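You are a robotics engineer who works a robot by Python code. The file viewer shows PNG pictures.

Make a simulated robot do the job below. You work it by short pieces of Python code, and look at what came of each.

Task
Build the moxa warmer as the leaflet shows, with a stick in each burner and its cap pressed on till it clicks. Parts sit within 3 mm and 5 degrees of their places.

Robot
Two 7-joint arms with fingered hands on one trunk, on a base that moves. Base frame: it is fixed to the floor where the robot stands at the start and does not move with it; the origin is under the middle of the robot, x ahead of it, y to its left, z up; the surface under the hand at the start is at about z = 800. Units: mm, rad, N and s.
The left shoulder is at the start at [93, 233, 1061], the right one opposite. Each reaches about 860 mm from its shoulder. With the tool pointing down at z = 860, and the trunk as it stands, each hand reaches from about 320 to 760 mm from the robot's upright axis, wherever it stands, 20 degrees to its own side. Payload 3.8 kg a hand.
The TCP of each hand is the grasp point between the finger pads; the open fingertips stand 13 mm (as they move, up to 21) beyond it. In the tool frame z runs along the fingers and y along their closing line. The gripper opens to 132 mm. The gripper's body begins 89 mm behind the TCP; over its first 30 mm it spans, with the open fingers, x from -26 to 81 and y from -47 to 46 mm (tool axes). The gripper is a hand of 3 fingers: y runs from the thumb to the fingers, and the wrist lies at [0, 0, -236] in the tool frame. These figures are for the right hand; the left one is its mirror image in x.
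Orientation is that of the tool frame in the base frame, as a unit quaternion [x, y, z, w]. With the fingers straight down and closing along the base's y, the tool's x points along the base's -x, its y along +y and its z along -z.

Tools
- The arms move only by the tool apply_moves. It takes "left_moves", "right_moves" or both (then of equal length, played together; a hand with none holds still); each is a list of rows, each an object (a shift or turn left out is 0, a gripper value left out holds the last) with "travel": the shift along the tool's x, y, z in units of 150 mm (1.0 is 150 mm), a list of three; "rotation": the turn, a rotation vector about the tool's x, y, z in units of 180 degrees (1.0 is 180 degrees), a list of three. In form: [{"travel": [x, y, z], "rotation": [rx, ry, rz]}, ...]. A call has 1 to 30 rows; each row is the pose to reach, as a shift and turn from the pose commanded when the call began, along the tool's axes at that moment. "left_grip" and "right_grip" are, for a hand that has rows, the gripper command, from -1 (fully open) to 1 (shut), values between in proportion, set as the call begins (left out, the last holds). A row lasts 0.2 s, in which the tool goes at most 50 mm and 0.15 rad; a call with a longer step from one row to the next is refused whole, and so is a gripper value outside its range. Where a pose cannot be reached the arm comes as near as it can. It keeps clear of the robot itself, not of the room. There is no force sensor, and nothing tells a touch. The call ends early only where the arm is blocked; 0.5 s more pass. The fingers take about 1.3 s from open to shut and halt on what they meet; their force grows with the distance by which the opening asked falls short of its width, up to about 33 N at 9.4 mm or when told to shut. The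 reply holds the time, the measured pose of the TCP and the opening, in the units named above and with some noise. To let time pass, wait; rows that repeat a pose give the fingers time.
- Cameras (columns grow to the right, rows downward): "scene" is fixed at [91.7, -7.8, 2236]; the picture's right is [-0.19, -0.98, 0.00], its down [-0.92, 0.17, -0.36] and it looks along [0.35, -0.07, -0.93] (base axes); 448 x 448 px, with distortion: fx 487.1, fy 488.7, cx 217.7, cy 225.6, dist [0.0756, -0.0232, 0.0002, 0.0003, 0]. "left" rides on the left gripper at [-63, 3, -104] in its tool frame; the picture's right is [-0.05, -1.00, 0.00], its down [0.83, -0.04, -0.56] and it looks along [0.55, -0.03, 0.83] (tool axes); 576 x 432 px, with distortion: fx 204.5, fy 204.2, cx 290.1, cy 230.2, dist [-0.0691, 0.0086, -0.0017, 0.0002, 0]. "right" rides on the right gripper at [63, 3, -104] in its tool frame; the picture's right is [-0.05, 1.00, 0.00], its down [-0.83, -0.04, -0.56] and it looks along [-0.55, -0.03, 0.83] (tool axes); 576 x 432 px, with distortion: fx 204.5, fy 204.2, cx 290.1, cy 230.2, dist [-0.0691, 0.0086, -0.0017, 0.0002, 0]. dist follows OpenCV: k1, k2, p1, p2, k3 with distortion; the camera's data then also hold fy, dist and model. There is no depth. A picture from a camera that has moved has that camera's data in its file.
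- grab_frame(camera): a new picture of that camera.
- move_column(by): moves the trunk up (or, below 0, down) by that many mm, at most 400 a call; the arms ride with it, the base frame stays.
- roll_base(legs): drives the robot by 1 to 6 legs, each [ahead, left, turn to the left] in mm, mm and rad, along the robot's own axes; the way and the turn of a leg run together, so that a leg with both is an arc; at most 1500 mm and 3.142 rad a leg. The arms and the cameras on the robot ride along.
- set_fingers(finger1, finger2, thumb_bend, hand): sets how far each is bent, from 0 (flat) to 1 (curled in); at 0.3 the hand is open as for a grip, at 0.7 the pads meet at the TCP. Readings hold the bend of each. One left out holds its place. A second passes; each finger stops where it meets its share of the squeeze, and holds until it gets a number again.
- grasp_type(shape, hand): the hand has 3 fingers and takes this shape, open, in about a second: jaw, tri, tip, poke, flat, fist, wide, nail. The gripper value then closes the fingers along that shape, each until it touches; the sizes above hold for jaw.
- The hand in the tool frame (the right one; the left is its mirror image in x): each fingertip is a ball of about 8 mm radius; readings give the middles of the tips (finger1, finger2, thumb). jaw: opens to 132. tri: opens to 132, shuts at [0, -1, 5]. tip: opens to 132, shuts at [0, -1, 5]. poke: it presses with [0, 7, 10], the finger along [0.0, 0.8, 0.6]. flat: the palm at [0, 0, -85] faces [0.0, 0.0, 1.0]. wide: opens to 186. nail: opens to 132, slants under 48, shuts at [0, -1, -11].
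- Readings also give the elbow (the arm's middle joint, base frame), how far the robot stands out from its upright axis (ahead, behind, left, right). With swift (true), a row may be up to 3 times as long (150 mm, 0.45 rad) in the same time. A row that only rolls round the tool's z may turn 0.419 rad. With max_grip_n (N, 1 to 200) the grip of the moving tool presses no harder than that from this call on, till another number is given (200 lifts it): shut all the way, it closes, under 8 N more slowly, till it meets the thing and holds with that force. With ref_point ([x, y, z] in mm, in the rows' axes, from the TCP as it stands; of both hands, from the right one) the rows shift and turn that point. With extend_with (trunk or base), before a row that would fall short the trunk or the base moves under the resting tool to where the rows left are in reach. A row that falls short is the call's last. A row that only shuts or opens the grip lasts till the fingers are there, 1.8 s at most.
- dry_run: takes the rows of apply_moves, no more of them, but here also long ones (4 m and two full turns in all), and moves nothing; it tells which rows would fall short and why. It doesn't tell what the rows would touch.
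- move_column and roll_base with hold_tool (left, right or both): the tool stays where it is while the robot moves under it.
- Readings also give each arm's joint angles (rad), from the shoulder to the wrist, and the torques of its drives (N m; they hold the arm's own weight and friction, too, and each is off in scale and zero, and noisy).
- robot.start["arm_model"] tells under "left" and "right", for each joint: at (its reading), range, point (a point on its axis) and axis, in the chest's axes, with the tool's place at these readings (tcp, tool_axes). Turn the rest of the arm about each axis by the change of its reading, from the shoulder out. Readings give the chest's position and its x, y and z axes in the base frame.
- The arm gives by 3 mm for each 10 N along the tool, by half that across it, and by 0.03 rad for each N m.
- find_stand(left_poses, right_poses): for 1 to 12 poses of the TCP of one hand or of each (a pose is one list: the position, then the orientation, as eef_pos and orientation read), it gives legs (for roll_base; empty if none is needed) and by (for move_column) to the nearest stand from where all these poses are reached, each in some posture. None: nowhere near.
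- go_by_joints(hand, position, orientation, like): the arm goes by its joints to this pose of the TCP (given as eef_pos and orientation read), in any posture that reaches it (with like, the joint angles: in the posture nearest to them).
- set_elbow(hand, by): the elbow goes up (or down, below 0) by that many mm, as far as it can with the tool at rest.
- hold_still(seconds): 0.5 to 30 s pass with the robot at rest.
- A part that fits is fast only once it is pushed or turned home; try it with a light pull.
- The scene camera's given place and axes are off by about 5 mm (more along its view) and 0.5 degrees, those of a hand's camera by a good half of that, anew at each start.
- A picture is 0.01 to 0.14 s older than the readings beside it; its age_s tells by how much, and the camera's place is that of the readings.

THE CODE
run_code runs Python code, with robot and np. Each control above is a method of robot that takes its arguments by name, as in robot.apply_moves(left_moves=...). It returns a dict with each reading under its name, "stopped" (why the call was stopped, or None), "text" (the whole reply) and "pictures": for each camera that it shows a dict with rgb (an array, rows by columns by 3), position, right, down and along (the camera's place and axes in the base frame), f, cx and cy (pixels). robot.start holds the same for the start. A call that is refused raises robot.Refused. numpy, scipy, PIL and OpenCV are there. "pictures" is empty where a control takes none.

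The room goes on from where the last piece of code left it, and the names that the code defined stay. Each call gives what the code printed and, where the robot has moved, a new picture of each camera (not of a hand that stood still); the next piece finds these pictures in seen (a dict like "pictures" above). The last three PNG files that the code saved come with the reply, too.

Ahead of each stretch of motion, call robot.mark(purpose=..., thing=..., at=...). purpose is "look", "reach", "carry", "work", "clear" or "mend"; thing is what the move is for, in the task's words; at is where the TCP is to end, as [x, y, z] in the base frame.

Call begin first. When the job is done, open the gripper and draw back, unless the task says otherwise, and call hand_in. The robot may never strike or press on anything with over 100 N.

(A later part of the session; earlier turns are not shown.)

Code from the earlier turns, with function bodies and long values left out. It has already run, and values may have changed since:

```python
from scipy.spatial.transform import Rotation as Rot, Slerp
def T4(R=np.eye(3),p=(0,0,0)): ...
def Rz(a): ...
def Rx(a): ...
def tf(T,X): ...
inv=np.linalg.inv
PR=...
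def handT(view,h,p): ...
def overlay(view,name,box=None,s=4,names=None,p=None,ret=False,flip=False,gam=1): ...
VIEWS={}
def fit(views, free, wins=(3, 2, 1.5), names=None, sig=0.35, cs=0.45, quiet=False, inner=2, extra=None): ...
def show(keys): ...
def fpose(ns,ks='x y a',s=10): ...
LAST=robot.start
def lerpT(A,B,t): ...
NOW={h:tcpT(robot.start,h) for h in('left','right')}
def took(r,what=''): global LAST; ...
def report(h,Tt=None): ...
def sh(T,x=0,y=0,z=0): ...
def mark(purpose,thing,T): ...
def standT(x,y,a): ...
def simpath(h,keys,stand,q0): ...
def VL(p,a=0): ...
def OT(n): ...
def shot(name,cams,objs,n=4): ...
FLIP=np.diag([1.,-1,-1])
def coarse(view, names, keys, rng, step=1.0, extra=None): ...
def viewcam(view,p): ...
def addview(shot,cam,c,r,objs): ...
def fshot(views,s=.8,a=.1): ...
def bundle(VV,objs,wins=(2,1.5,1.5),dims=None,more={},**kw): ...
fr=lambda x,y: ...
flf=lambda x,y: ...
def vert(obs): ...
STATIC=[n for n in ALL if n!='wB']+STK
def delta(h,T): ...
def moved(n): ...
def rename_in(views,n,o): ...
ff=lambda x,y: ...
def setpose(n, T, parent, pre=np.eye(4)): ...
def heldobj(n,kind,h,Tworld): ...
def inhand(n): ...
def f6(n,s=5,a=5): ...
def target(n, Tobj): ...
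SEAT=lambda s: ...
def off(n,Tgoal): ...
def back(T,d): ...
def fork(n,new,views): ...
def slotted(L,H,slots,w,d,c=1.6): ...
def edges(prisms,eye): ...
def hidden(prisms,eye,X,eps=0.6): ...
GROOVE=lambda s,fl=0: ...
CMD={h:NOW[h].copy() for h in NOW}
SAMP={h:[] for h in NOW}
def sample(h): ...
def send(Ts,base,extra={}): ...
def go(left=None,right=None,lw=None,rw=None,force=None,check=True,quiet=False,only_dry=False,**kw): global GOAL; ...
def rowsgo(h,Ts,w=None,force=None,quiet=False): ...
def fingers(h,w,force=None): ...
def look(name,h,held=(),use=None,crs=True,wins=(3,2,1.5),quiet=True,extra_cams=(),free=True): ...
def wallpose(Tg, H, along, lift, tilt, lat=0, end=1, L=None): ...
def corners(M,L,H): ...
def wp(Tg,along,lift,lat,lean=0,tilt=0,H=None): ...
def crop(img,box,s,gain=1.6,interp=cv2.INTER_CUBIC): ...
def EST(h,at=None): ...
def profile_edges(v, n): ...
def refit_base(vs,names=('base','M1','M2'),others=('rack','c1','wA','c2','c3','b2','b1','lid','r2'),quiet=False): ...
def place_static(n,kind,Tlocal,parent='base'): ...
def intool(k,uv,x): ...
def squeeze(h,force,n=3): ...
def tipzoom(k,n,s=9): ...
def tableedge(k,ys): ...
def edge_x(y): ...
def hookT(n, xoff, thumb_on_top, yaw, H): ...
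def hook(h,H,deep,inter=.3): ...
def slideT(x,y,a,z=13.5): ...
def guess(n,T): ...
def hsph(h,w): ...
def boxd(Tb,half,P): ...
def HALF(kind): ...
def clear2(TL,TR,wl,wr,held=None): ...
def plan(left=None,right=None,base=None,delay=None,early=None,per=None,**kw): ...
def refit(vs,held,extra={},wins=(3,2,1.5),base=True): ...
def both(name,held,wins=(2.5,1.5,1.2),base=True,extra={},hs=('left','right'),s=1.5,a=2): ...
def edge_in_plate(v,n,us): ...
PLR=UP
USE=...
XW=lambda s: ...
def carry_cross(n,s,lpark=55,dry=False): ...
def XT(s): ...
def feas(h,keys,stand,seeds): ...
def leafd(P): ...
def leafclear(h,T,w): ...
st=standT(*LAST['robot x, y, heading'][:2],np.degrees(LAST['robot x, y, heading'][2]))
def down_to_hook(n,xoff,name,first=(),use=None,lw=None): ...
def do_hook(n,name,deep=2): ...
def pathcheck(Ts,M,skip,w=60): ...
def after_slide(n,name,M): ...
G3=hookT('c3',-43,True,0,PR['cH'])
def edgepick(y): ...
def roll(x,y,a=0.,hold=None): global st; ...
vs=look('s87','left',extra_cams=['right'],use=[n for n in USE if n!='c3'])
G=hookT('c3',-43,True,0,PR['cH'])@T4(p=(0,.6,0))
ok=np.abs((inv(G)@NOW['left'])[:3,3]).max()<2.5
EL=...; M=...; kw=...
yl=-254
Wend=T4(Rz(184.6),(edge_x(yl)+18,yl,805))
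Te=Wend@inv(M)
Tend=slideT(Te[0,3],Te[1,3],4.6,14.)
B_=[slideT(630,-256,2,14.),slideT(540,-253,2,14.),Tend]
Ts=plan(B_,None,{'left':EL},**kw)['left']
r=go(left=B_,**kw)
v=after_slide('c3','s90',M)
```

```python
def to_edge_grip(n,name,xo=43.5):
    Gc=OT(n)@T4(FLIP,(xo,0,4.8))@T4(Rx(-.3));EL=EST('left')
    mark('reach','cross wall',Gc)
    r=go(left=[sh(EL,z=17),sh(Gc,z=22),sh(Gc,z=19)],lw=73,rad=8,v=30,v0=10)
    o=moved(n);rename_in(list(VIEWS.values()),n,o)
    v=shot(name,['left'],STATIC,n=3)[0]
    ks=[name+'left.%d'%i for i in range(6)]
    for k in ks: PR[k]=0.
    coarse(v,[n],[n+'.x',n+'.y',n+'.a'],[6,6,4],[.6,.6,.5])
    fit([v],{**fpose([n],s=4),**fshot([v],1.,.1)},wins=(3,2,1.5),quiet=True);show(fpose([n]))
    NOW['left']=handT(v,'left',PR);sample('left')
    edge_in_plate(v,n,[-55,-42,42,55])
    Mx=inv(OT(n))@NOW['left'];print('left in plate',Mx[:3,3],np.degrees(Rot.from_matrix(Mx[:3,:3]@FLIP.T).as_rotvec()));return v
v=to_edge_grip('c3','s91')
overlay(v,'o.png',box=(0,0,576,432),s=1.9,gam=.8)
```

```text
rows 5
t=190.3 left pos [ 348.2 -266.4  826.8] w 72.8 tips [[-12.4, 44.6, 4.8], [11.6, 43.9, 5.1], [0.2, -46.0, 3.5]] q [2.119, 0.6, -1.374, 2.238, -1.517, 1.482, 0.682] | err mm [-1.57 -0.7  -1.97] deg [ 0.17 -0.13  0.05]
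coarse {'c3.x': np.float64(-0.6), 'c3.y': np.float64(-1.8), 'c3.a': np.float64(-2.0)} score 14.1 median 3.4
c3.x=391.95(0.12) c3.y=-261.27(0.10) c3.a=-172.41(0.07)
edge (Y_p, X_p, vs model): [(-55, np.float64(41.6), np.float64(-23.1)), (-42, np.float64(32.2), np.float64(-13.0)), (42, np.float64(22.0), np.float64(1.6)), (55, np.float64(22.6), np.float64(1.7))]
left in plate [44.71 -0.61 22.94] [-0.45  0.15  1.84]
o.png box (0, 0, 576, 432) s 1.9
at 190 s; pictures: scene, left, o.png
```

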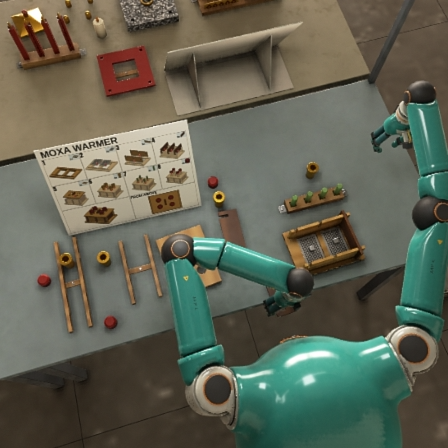

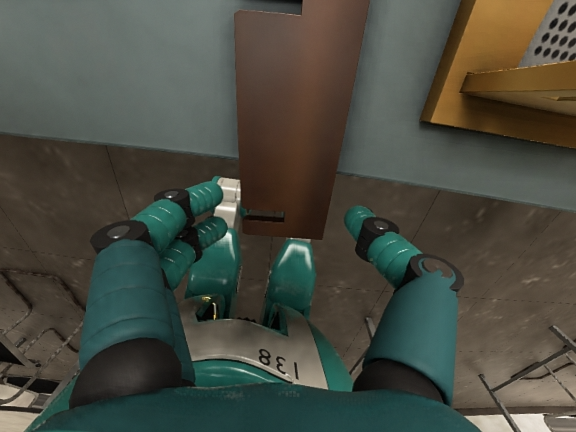

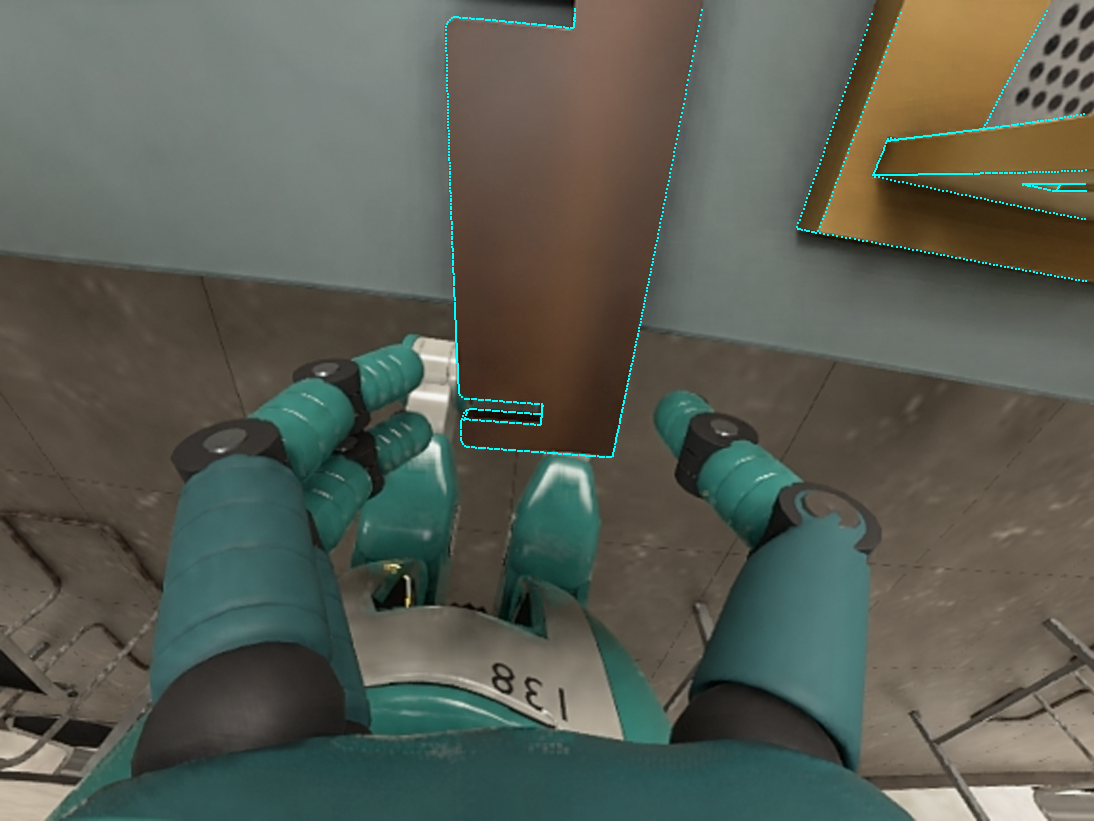

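```python
def edge_grip(n,g,name,xo=43.5):
    Gc=OT(n)@T4(FLIP,(xo,0,4.8))@T4(Rx(-.3))
    r=go(left=[Gc],v=12,v0=12,v1=4)
    v=look(name,'left',use=USE)
    Mx=inv(OT(n))@NOW['left'];print('left in plate',Mx[:3,3],np.degrees(Rot.from_matrix(Mx[:3,:3]@FLIP.T).as_rotvec()))
    if abs(Mx[2,3]-4.8)>1.1 or abs(Mx[0,3]-xo)>2.5 or abs(Mx[1,3])>3:
        r=rowsgo('left',[Gc]);v=look(name+'c','left',use=USE)
        Mx=inv(OT(n))@NOW['left'];print('left in plate',Mx[:3,3])
    r=squeeze('left',20,3)
    Tw=OT(n);STATIC.remove(n);USE.remove(n);heldobj(g,'cross','left',Tw)
    v=shot(name+'b',['left'],[g],n=3)[0]
    coarse(v,[g],[g+'.x',g+'.y',g+'.a'],[3,4,6],[.5,.5,.5])
    fit([v],f6(g,2,3),wins=(3,2,1.5),names=[g],quiet=True);show(f6(g))
    Mx=inv(inhand(g));print('left in plate',Mx[:3,3],np.degrees(Rot.from_matrix(Mx[:3,:3]@FLIP.T).as_rotvec()))
    overlay(v,'o.png',box=(150,0,440,290),s=3,gam=.8)
edge_grip('c3','gD','s92')
def to_handover(g,HO,first=(),dry=False):
    Wh=HO@inhand(g);GR=Wh@T4(PLR,(-3,-1.3,1.))
    EL,ER=EST('left'),EST('right')
    kl=[sh(EL,z=10),sh(EL,x=18,z=55,y=6),sh(lerpT(EL,HO,.55),z=25),HO];kr=list(first)+[back(GR,60)]
    kw=dict(v=38,w=.12,per={'left':dict(v0=4,acc=6,rad=16)})
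    Ts=plan(kl,kr,{'left':EL,'right':ER},**kw);clear2(Ts['left'],Ts['right'],53,33,g);pathcheck(Ts['left'],inhand(g),[],53)
    print('right lowest',[int((tf(T,hsph('right',33)[:,:3])[:,2]-hsph('right',33)[:,3]).min()) for T in Ts['right']])
    if dry:
        simpath('left',[EL]+kl,st,LAST['left_joint angles']);simpath('right',[ER]+kr+[GR],st,LAST['right_joint angles'])
        return go(left=kl,right=kr,only_dry=True,**kw)
    mark('carry','cross wall',HO)
    return go(left=kl,right=kr,rw=33,**kw)
HO=VL([475,-240,950])
to_handover('gD',HO,dry=True)
```

```text
rows 2
t=191.0 left pos [ 349.9 -267.5  809.5] w 72.6 tips [[-12.4, 44.6, 4.8], [11.6, 43.9, 5.1], [0.2, -46.0, 3.5]] q [2.08, 0.597, -1.401, 2.229, -1.56, 1.464, 0.637] | err mm [ 1.07 -0.49 -0.27] deg [ 0.01  0.55 -0.02]
left true [ 349.49 -266.51  810.18] vs reading [-0.41  0.99  0.68] vs aim [0.66 0.49 0.41] [-0.15  0.55  0.09] fit base:0.12 c3:0.20 W2:0.41
left in plate [42.78 -0.4   5.21] [-0.23 -0.57  0.09]
t=192.7 left pos [ 349.9 -267.7  809.9] w 52.3 tips [[-11.2, 35.6, 4.6], [11.9, 31.8, 5.6], [0.5, -35.2, 3.6]] q [2.082, 0.597, -1.401, 2.229, -1.56, 1.464, 0.637]
coarse {'gD.x': np.float64(-1.0), 'gD.y': np.float64(0.5), 'gD.a': np.float64(0.5)} score 12.3 median 3.2
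gD.x=-43.59(0.25) gD.y=-0.17(0.05) gD.z=4.74(0.12) gD.a=0.55(0.06) gD.rx=0.10(0.51) gD.ry=-0.01(0.21)
left in plate [43.54  0.34  5.17] [-0.33 -0.58  0.64]
o.png box (150, 0, 440, 290) s 3
hand-hand, hand-plate: [(409, 425), (388, 399), (359, 363), (325, 322), (295, 279), (266, 237), (236, 195), (198, 155), (160, 116), (120, 84), (83, 57), (52, 38), (30, 28), (17, 22)]
clearance (plate, hand): {} leaflet 243
right lowest [948, 949, 950, 950, 951, 952, 953, 954, 955, 956, 958, 959, 959, 960]
left [ 349. -267.  820.] err 0.0 marg 0.28 [ 2.11  0.61 -1.38  2.23 -1.52  1.47  0.65] elbow [ 471.    5. 1086.]
left [ 367. -261.  865.] err 0.0 marg 0.29 [ 2.19  0.68 -1.32  2.2  -1.39  1.5   0.56] elbow [ 466.   21. 1119.]
left [ 419. -252.  912.] err 0.0 marg 0.22 [ 2.    1.04 -1.11  2.29 -1.43  1.23  0.22] elbow [ 431.  144. 1096.]
left [ 475. -240.  950.] err 0.0 marg 0.26 [ 1.76  1.23 -0.93  2.18 -1.26  0.97 -0.24] elbow [ 388.  208. 1062.]
right [ 521. -284.  989.] err 0.0 marg 0.17 [ 1.75  1.25 -0.8   2.    2.01 -1.14 -0.41] elbow [ 386. -702. 1066.]
right [ 522. -242.  947.] err 0.0 marg 0.50 [ 1.73  1.13 -0.89  2.01  1.86 -1.06 -0.33] elbow [ 408. -676. 1043.]
14 every row is in reach
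left fingertips at the last pose, as now bent (base frame): [[487.0, -219.0, 921.0], [463.0, -222.0, 923.0], [475.0, -268.0, 971.0]]
right fingertips at the last pose, as now bent (base frame): [[509.0, -263.0, 1001.0], [533.0, -263.0, 1002.0], [521.0, -297.0, 969.0]]
at 193 s; pictures: scene, left, o.png
```

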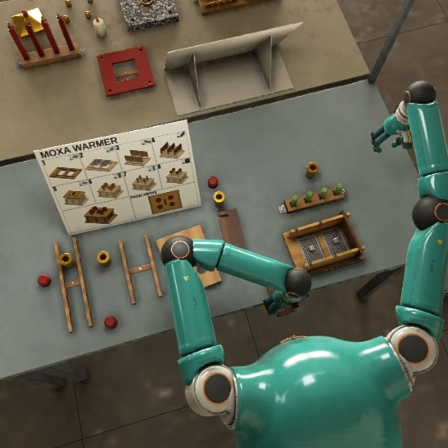

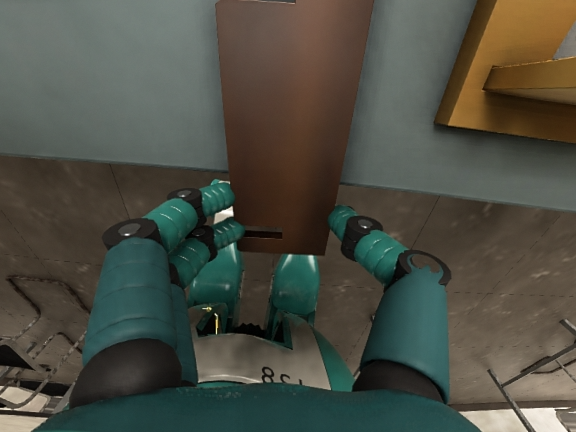

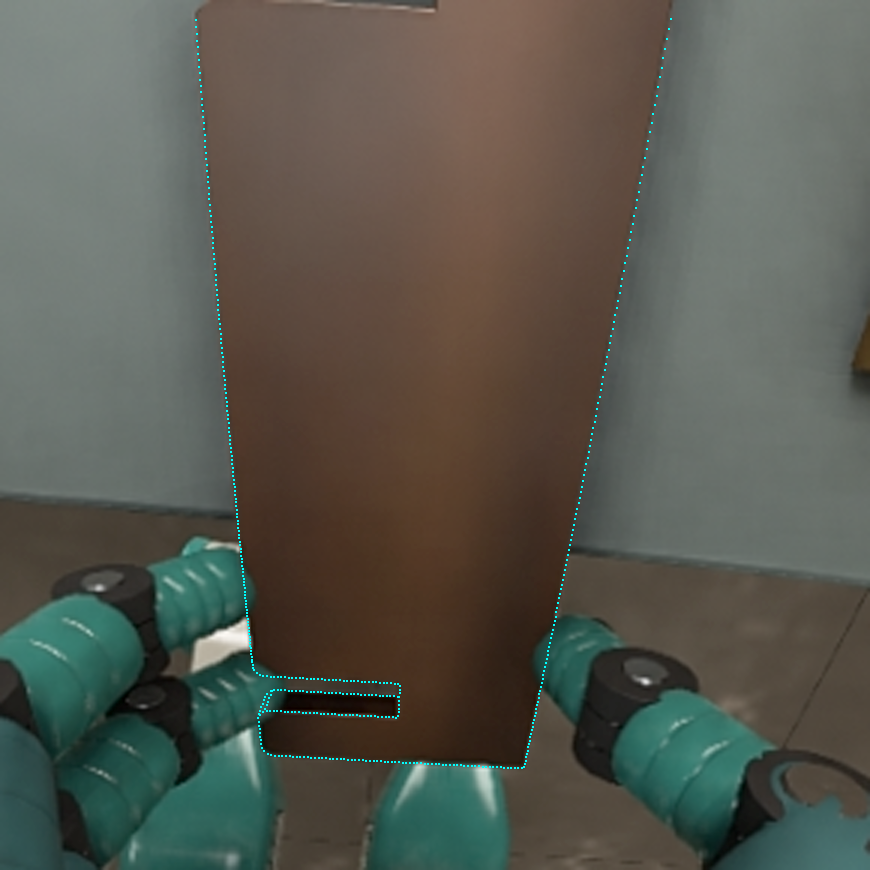

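```python
r=to_handover('gD',HO)
def meet(g,name):
    g1=fork(g,g+'1',[])
    vs=both(name,g1,wins=(4,3,2,1.5),base=False)
    for h in NOW: sample(h)
    Mx=inv(OT(g1))@NOW['right'];print('right in plate',Mx[:3,3],np.degrees(Rot.from_matrix(Mx[:3,:3]@PLR.T).as_rotvec()))
    overlay(vs[0],'o.png',box=(60,0,520,420),s=2,gam=.8);overlay(vs[1],'o2.png',box=(60,20,520,420),s=2,gam=.8)
meet('gD','s93')
```

```text
hand-hand, hand-plate: [(409, 425), (388, 399), (359, 363), (325, 322), (295, 279), (266, 237), (236, 195), (198, 155), (160, 116), (120, 84), (83, 57), (52, 38), (30, 28), (17, 22)]
clearance (plate, hand): {} leaflet 243
right lowest [948, 949, 950, 950, 951, 952, 953, 954, 955, 956, 958, 959, 959, 960]
rows 14
t=196.0 left pos [ 475.8 -241.1  948.4] w 52.3 tips [[-11.2, 35.6, 4.6], [11.9, 31.8, 5.6], [0.5, -35.2, 3.6]] q [1.731, 1.218, -0.909, 2.175, -1.267, 0.986, -0.25] | err mm [ 0.8 -1.1 -1.6] deg [ 0.18  0.11 -0.04]
t=196.0 right pos [ 522.1 -283.9  987.5] w 32.4 tips [[12.4, 24.4, 6.2], [-12.3, 25.2, 5.0], [-0.3, -24.7, 3.8]] q [1.749, 1.241, -0.819, 1.995, 2.007, -1.134, -0.41] | err mm [ 1.18  0.13 -1.76] deg [-0.37  0.05  0.2 ]
left vs aim [-0.15 -1.66 -2.04] [ 0.1  -0.11 -0.01]
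right vs aim [ 0.79  0.79 -0.31] [-0.25  0.09  0.05]
gD1.x=-43.68(0.14) gD1.y=-0.12(0.03) gD1.z=5.86(0.10) gD1.a=0.59(0.06) gD1.rx=0.19(0.18) gD1.ry=1.56(0.09) base.x=502.51(0.05) base.y=-428.68(0.06) base.a=96.73(0.04)
{'lW1': 0.24, 'lW2': 0.26, 'lgD1': 0.14, 'rbase': 0.26, 'rW1': 0.15, 'rW2': 0.37, 'rgD1': 0.23}
right in plate [-3.86 58.19  5.13] [0.26 1.49 0.22]
o.png box (60, 0, 520, 420) s 2
o2.png box (60, 20, 520, 420) s 2
at 196 s; pictures: scene, right, left, o.png, o2.png
```

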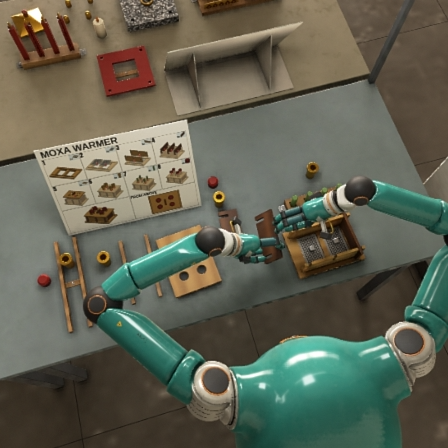

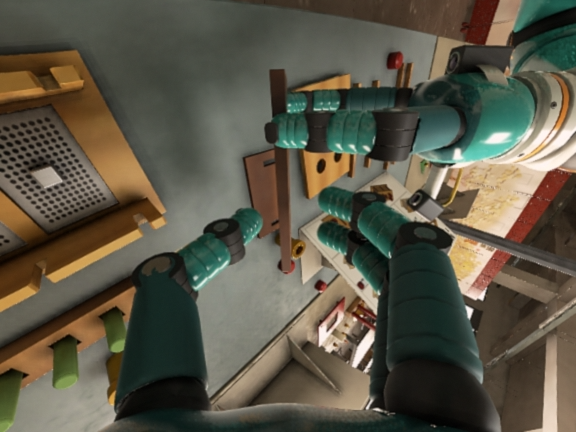

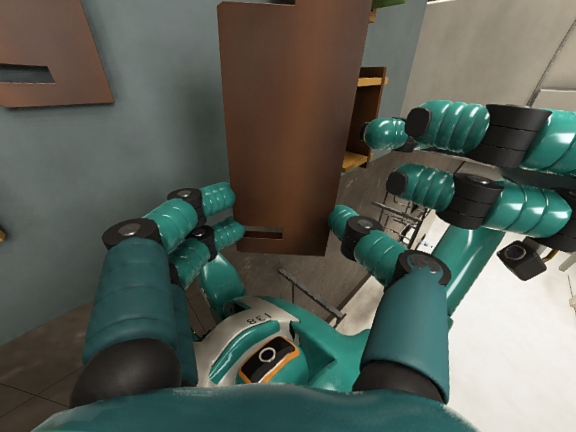

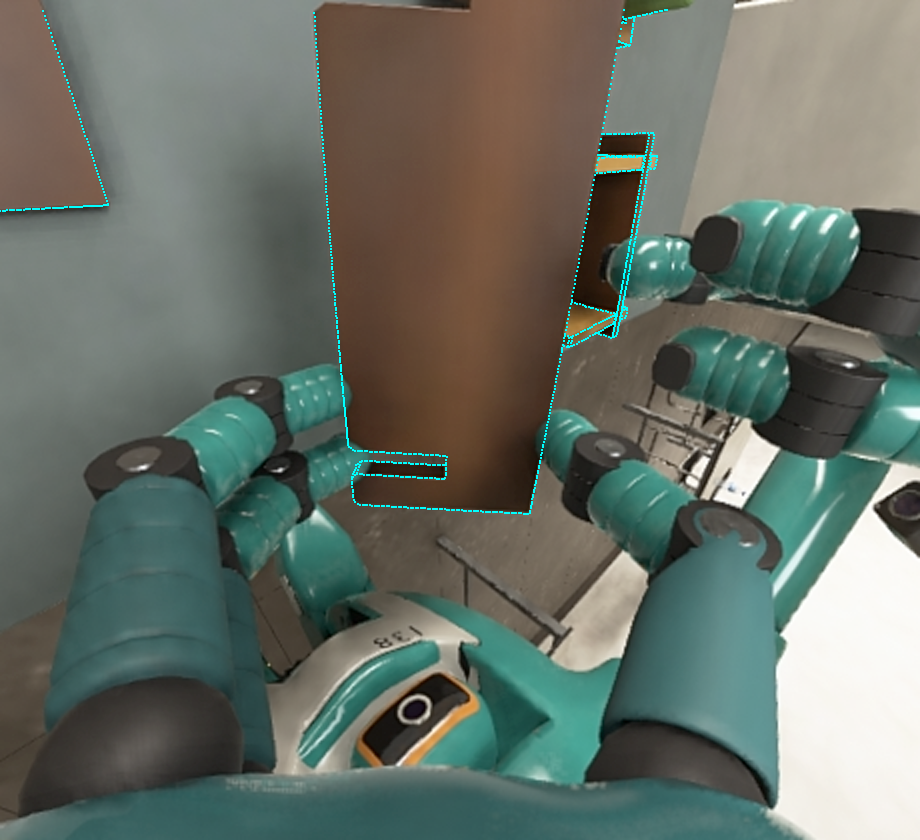

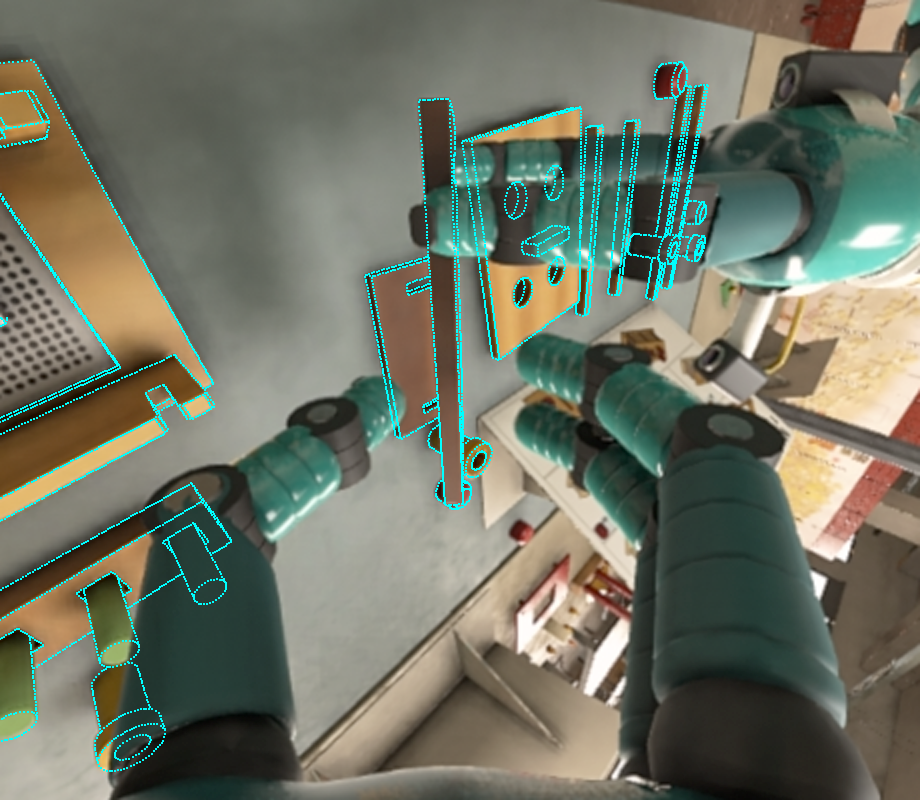

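```python
def take(g,name):
    g1=g+'1';GR=OT(g1)@T4(PLR,(-3,-1.3,.8))
    mark('reach','cross wall',GR)
    r=go(right=[GR],v=24,v1=5)
    vs=both(name,g1,base=False,s=.3,a=.3)
    for h in NOW: sample(h)
    Mx=inv(OT(g1))@NOW['right'];print('right in plate',Mx[:3,3],np.degrees(Rot.from_matrix(Mx[:3,:3]@PLR.T).as_rotvec()))
    if abs(Mx[2,3]-.8)>4: return False
    GR=OT(g1)@T4(PLR,(Mx[0,3],Mx[1,3],.8))
    if abs(Mx[2,3]-.8)>.8: r=rowsgo('right',[GR]*4,w=0,force=30)
    else: r=squeeze('right',30,3)
    g2=fork(g1,g+'2',[])
    vs=both(name+'b',g2,base=False)
    Mx=inv(OT(g2))@NOW['right'];print('right in plate',Mx[:3,3],np.degrees(Rot.from_matrix(Mx[:3,:3]@PLR.T).as_rotvec()))
    tp=np.array(LAST['right_fingertips'])
    if not(15<tp[:2,1].mean()-tp[2,1]<24 and abs(Mx[2,3])<3): return False
    mark('clear','cross wall',back(NOW['left'],45))
    r=fingers('left',73);report('right')
    g3=heldobj(g+'3','cross','right',OT(g2))
    vs=both(name+'c',g3,base=False,wins=(4,3,2,1.5),a=3)
    for h in NOW: sample(h)
    Mx=inv(OT(g3))@NOW['right'];print('right in plate',Mx[:3,3],np.degrees(Rot.from_matrix(Mx[:3,:3]@PLR.T).as_rotvec()))
    overlay(vs[0],'o.png',box=(160,0,420,340),s=2.6,gam=.8);overlay(vs[1],'o2.png',box=(160,0,420,340),s=2.6,gam=.8)
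    return True
ok=take('gD','s94');print(ok)
if ok: carry_cross('gD3',0,dry=True)
```

```text
rows 4
t=197.1 right pos [ 522.5 -245.7  944.7] w 32.4 tips [[12.4, 24.4, 6.2], [-12.3, 25.2, 5.0], [-0.3, -24.7, 3.8]] q [1.721, 1.134, -0.897, 2.016, 1.854, -1.042, -0.309] | err mm [ 0.94 -1.22  1.09] deg [-0.01  0.21  0.09]
left vs aim [-0.05 -0.4   0.72] [ 0.1  -0.08  0.02]
right vs aim [-0.35  0.71  1.01] [0.16 0.18 0.01]
gD1.x=-43.57(0.12) gD1.y=-0.10(0.04) gD1.z=5.97(0.10) gD1.a=0.58(0.06) gD1.rx=0.30(0.13) gD1.ry=1.53(0.07) base.x=502.51(0.05) base.y=-428.68(0.06) base.a=96.73(0.04)
{'lW1': 0.37, 'lW2': 0.17, 'lgD1': 0.14, 'rbase': 0.19, 'rW1': 0.15, 'rgD1': 0.29}
right in plate [-2.79 -1.89  1.66] [-0.16 -0.2   0.16]
t=198.4 right pos [ 521.1 -245.4  942.9] w 0.2 tips [[12.7, 9.9, 5.3], [-12.0, 10.3, 5.6], [0.4, -11.3, 4.8]] q [1.719, 1.138, -0.899, 2.021, 1.845, -1.038, -0.307] | err mm [-0.1  -1.03 -1.12] deg [-0.01 -0.18 -0.02]
left vs aim [-0.06  0.04 -0.37] [ 0.03 -0.    0.03]
right vs aim [0.01 0.32 0.01] [ 0.11 -0.25 -0.06]
gD2.x=-43.63(0.15) gD2.y=0.06(0.04) gD2.z=6.08(0.11) gD2.a=0.48(0.06) gD2.rx=0.19(0.18) gD2.ry=1.74(0.07) base.x=502.51(0.05) base.y=-428.68(0.06) base.a=96.73(0.04)
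{'lW1': 0.23, 'lW2': 0.29, 'lgD2': 0.16, 'rbase': 0.2, 'rW1': 0.18, 'rgD2': 0.3}
right in plate [-2.8  -1.63  1.22] [ 0.02  0.33 -0.35]
t=199.5 left pos [ 475.6 -241.3  950.4] w 72.1 tips [[-12.4, 44.2, 5.5], [12.4, 43.7, 4.5], [-0.2, -44.6, 3.9]] q [1.733, 1.218, -0.909, 2.175, -1.267, 0.988, -0.248]
t=199.5 right pos [ 521.1 -245.5  942.8] w 4.1 tips [[12.2, 7.8, 4.8], [-12.1, 7.7, 4.4], [0.1, -10.1, 3.0]] q [1.719, 1.138, -0.899, 2.021, 1.845, -1.038, -0.309]
left vs aim [-0.12 -0.15  0.51] [ 0.1  -0.08  0.03]
right vs aim [ 0.03  0.25 -0.16] [ 0.07 -0.25 -0.06]
gD3.x=2.71(0.06) gD3.y=-0.51(0.15) gD3.z=-3.92(0.26) gD3.a=-0.25(0.03) gD3.rx=1.54(0.27) gD3.ry=-0.30(0.07) base.x=502.51(0.05) base.y=-428.68(0.06) base.a=96.73(0.04)
{'lW1': 0.17, 'lW2': 0.28, 'lgD3': 0.15, 'rbase': 0.27, 'rW1': 0.18, 'rgD3': 0.21}
right in plate [-2.72 -3.9   0.62] [-1.52  0.08 -0.05]
o.png box (160, 0, 420, 340) s 2.6
o2.png box (160, 0, 420, 340) s 2.6
True
hand-hand, hand-plate: [(12, 6), (11, 14), (13, 27), (18, 43), (31, 63), (46, 82), (66, 105), (87, 129), (109, 154), (128, 174), (137, 190), (137, 195)]
lowest [924, 924, 924, 922, 919, 915, 912, 909, 904, 899, 891, 879]
at 200 s; pictures: scene, right, left, o.png, o2.png
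```

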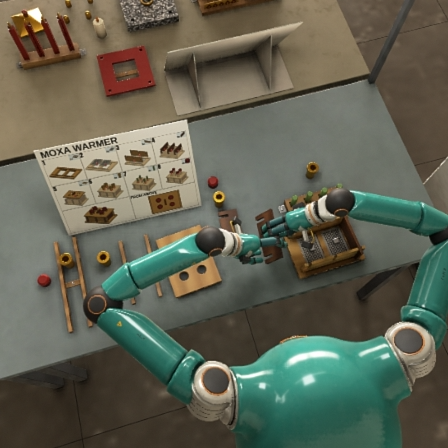

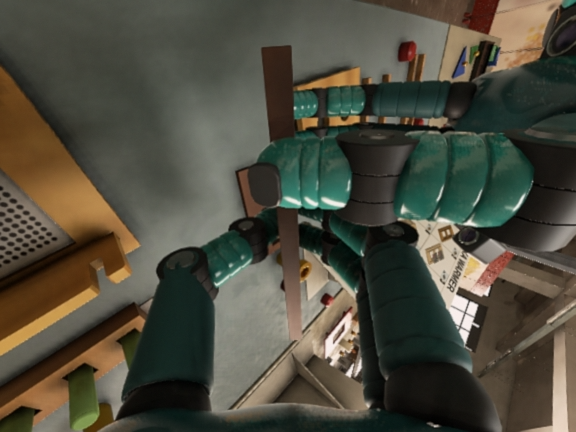

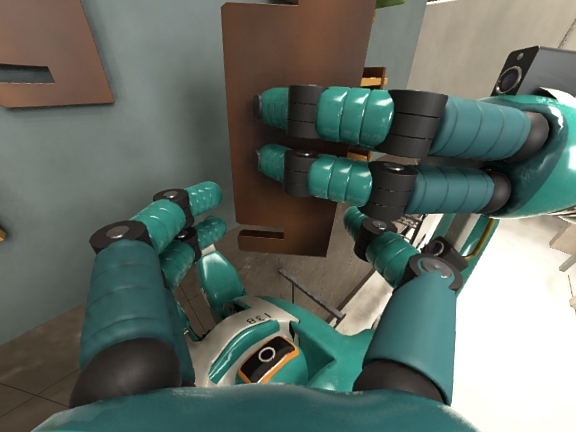

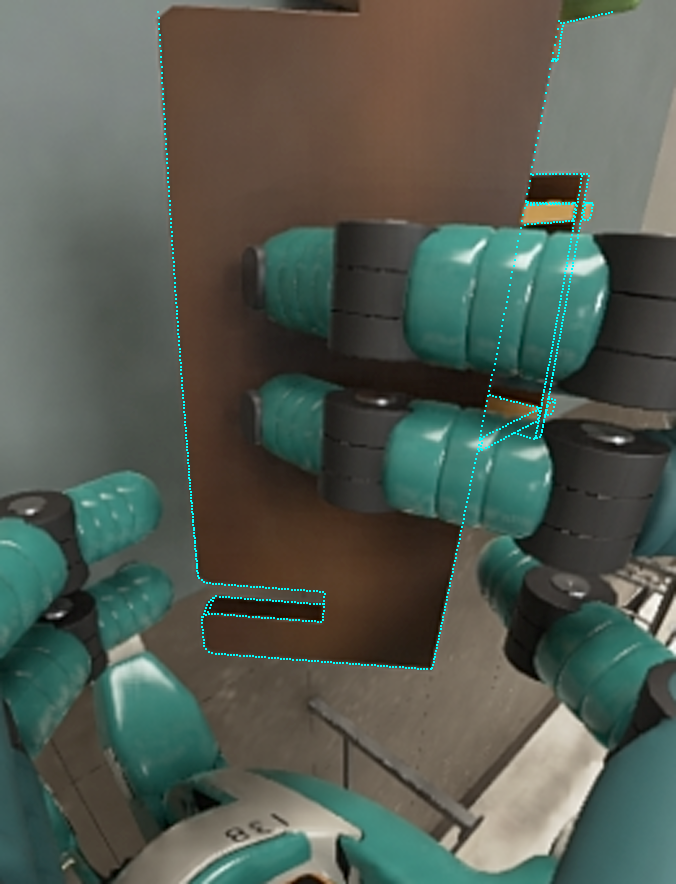

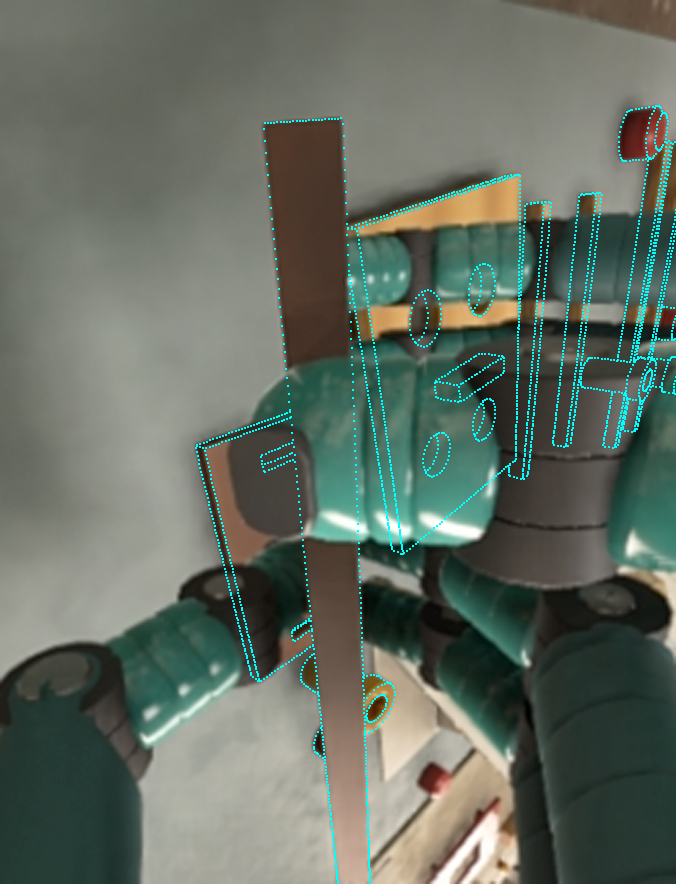

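```python
def carry_cross(n,s,kl_more=(),dry=False,lw=None):
    Tg=XT(s);A1=target(n,sh(Tg,z=61.2+6))
    ER,EL=EST('right'),EST('left')
    kr=[sh(lerpT(ER,A1,.75),z=18),sh(A1,z=16),A1];kl=[back(EL,50)]+list(kl_more)
    kw=dict(v=40,w=.125,rad=22,delay={'right':3})
    Ts=plan(kl,kr,{'left':EL,'right':ER},**kw);clear2(Ts['left'],Ts['right'],72,5,n)
    pathcheck(Ts['left'],T4(p=(0,0,-300)),[],72)
    print('lowest',[int(min(tf(T@inhand(n),np.array([[s_*72,-29.7,0] for s_ in(-1,1)]))[:,2])) for T in Ts['right']])
    if dry: return go(left=kl,right=kr,only_dry=True,**kw)
    mark('carry','cross wall',target(n,Tg))
    return go(left=kl,right=kr,lw=lw,**kw)
G2=hookT('c2',-43,True,0,PR['cH'])
more=[sh(G2,z=110,x=-30),sh(G2,z=60)]
carry_cross('gD3',0,more,dry=True)
```

```text
hand-hand, hand-plate: [(11, 8), (12, 26), (2, 31), (2, 34), (20, 44), (51, 64), (86, 91), (117, 123), (149, 157), (176, 181), (194, 197), (198, 201)]
clearance (plate, hand): {'b1': (316, 28)} leaflet 79
lowest [924, 924, 924, 922, 919, 915, 912, 909, 905, 899, 891, 879]
12 every row is in reach
left fingertips at the last pose, as now bent (base frame): [[656.0, -119.0, 869.0], [632.0, -119.0, 869.0], [647.0, -208.0, 870.0]]
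right fingertips at the last pose, as now bent (base frame): [[492.0, -421.0, 900.0], [516.0, -418.0, 900.0], [506.0, -438.0, 901.0]]
at 200 s; pictures: scene
```

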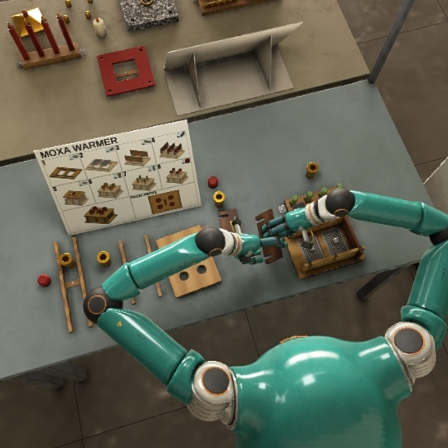

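```python
more=[back(EST('left'),85),sh(G2,z=115,x=-35),sh(G2,z=60)]
Tg=XT(0);A1=target('gD3',sh(Tg,z=67.2));ER,EL=EST('right'),EST('left')
Ts=plan([back(EL,50)]+more,[sh(lerpT(ER,A1,.75),z=18),sh(A1,z=16),A1],{'left':EL,'right':ER},v=40,w=.125,rad=22,delay={'right':3})
SL,SR=hsph('left',72),hsph('right',5)
dm=min((np.linalg.norm(tf(A,SL[:,:3])[:,None]-tf(B,SR[:,:3])[None],axis=2)-SL[:,3:4]-SR[None,:,3]).min() for A,B in zip(Ts['left'],Ts['right']));print(dm)
if dm>9:
    r=carry_cross('gD3',0,more)
    fork('gD3','gD4',[])
    vs=both('s95','gD4',s=.7,a=1)
    for h in NOW: sample(h)
    Tg=XT(0);M=off('gD4',Tg);corners(M,PR['cL'],PR['cH'])
    overlay(vs[0],'o.png',box=(276,130,576,400),s=3,gam=.8);overlay(vs[1],'o2.png',box=(60,0,520,400),s=2.,gam=.8)
```

```text
11.374956074609138
hand-hand, hand-plate: [(11, 10), (14, 32), (31, 65), (28, 66), (38, 70), (59, 83), (89, 104), (118, 129), (146, 158), (174, 180), (193, 197), (198, 201)]
clearance (plate, hand): {'b1': (316, 28)} leaflet 79
lowest [924, 924, 924, 922, 919, 915, 912, 909, 905, 899, 891, 879]
rows 12
t=202.4 left pos [ 647.6 -163.2  873.5] w 72.1 tips [[-12.4, 44.2, 5.5], [12.4, 43.7, 4.5], [-0.2, -44.6, 3.9]] q [2.051, 0.791, -1.265, 1.326, -1.503, 1.651, -0.559] | err mm [ 2.24 -0.03 -1.  ] deg [-0.09  0.22 -0.18]
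t=202.4 right pos [ 504.2 -428.4  904.1] w 4.1 tips [[12.2, 7.8, 4.8], [-12.1, 7.7, 4.4], [0.1, -10.1, 3.0]] q [1.913, 1.309, -1.08, 2.072, 1.791, -1.655, -0.456] | err mm [-0.87 -0.87 -1.48] deg [ 0.32 -0.02  0.18]
left vs aim [ 1.42  0.04 -1.34] [-0.07  0.15  0.03]
right vs aim [-1.09 -1.38 -1.35] [0.34 0.06 0.15]
gD4.x=2.84(0.06) gD4.y=-0.71(0.12) gD4.z=-3.61(0.11) gD4.a=-0.38(0.03) gD4.rx=2.69(0.23) gD4.ry=-0.03(0.14) base.x=502.79(0.09) base.y=-428.99(0.10) base.a=96.80(0.03)
{'lbase': 0.21, 'lW1': 0.19, 'lW2': 0.2, 'lgD4': 0.22, 'rbase': 0.25, 'rW1': 0.13, 'rW2': 0.27, 'rgD4': 0.22}
gD4 vs goal: mm [ 1.61 65.53 -1.12] deg [0.8  0.2  0.28]
bottom corners (along, height, lateral): [ 1.76 65.88 -1.79] [ 1.76 65.17 -1.28]
o.png box (276, 130, 576, 400) s 3
o2.png box (60, 0, 520, 400) s 2.0
at 202 s; pictures: scene, right, left, o.png, o2.png
```

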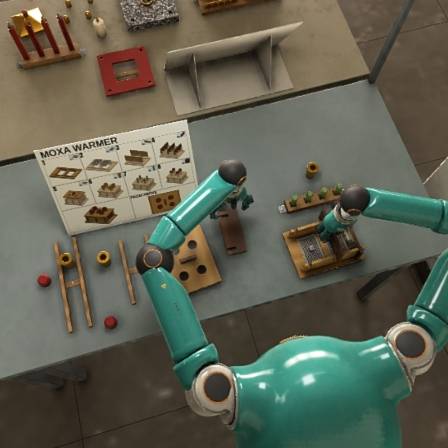

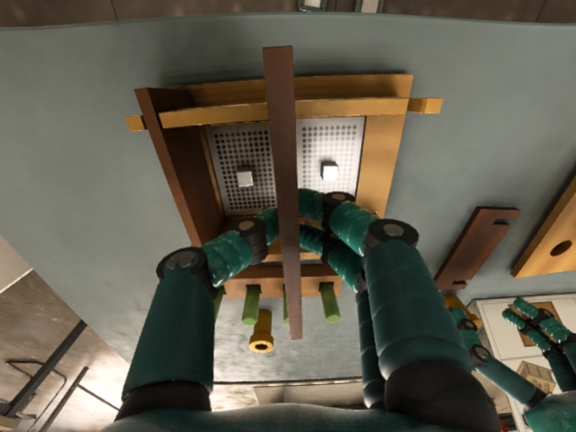

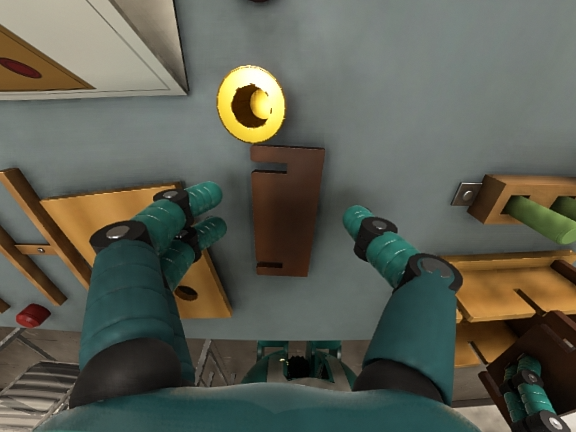

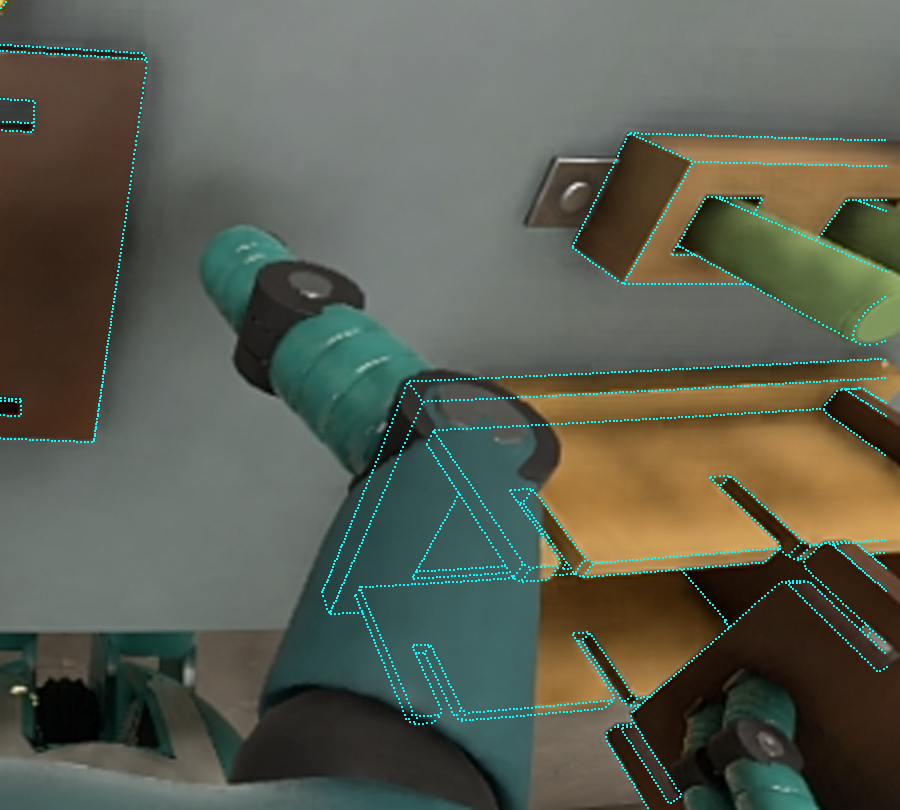

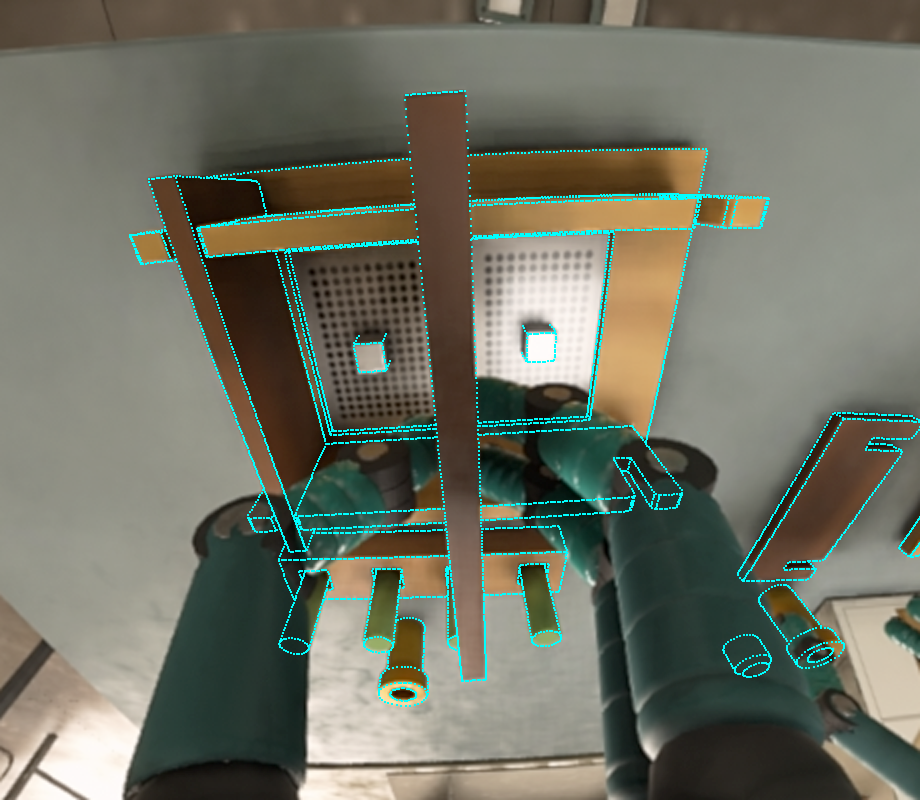

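```python
def insert_cross(g,k,s,name):
    Tg=XT(s);n=g+str(k)
    r=rowsgo('right',[target(n,sh(Tg,z=z)) for z in(64,61,55,47,40)])
    n2=fork(n,g+str(k+1),[]);vs=both(name,n2,s=.4,a=.6)
    Tg=XT(s);M=off(n2,Tg);corners(M,PR['cL'],PR['cH'])
    if M[1,3]>44 or abs(M[2,3])>2.5 or abs(M[0,3])>2: return n2,vs,False
    sample('right')
    r=rowsgo('right',[target(n2,sh(Tg,z=z)) for z in(34,30.5,26,18,10,4,1.5)])
    n3=fork(n2,g+str(k+2),[]);vs=both(name+'b',n3,s=.6,a=.8)
    Tg=XT(s);M=off(n3,Tg);corners(M,PR['cL'],PR['cH'])
    return n3,vs,True
n,vs,ok=insert_cross('gD',4,0,'s96')
overlay(vs[1],'o2.png',box=(60,0,520,400),s=2.,gam=.8)
```

```text
t=203.8 right pos [ 504.8 -426.7  879.5] w 4.1 tips [[12.2, 7.8, 4.8], [-12.1, 7.7, 4.4], [0.1, -10.1, 3.0]] q [1.862, 1.299, -1.096, 2.084, 1.738, -1.607, -0.445] | err mm [-0.66  0.87  0.77] deg [-0.62  0.12 -0.34]
left vs aim [-0.15 -0.03 -0.69] [-0.07 -0.08  0.01]
right vs aim [-0.03  1.21  0.04] [-0.28  0.09 -0.24]
gD5.x=2.84(0.06) gD5.y=-0.64(0.11) gD5.z=-3.85(0.11) gD5.a=-0.33(0.03) gD5.rx=2.49(0.22) gD5.ry=0.10(0.14) base.x=502.75(0.08) base.y=-428.94(0.10) base.a=96.75(0.03)
{'lbase': 0.17, 'lW1': 0.22, 'lW2': 0.15, 'lgD5': 0.13, 'rbase': 0.22, 'rW1': 0.19, 'rW2': 0.31, 'rgD5': 0.2}
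gD5 vs goal: mm [-0.44 40.51  1.51] deg [ 0.16 -0.29  0.23]
bottom corners (along, height, lateral): [-0.32 40.8   1.79] [-0.32 40.21  1.06]
t=205.5 right pos [ 505.6 -427.1  841.1] w 4.1 tips [[12.2, 7.8, 4.8], [-12.1, 7.7, 4.4], [0.1, -10.1, 3.0]] q [1.78, 1.292, -1.124, 2.107, 1.648, -1.534, -0.454] | err mm [0.16 0.49 1.11] deg [ 0.15 -0.16  0.34]
left vs aim [-0.23 -0.2  -0.63] [-0.04 -0.13 -0.  ]
right vs aim [ 0.57  1.08 -0.77] [ 0.12 -0.27  0.07]
gD6.x=2.81(0.06) gD6.y=-0.65(0.15) gD6.z=-3.60(0.16) gD6.a=-0.36(0.04) gD6.rx=2.47(0.30) gD6.ry=0.29(0.17) base.x=503.16(0.09) base.y=-428.72(0.09) base.a=96.82(0.03)
{'lbase': 0.18, 'lW1': 0.16, 'lW2': 0.15, 'lgD6': 0.12, 'rbase': 0.67, 'rW1': 0.18, 'rW2': 0.37, 'rgD6': 0.24}
gD6 vs goal: mm [-0.35  0.58  0.41] deg [-0.21  0.14 -0.15]
bottom corners (along, height, lateral): [-0.43  0.39  0.35] [-0.43  0.77  0.69]
o2.png box (60, 0, 520, 400) s 2.0
at 206 s; pictures: scene, right, o2.png
```

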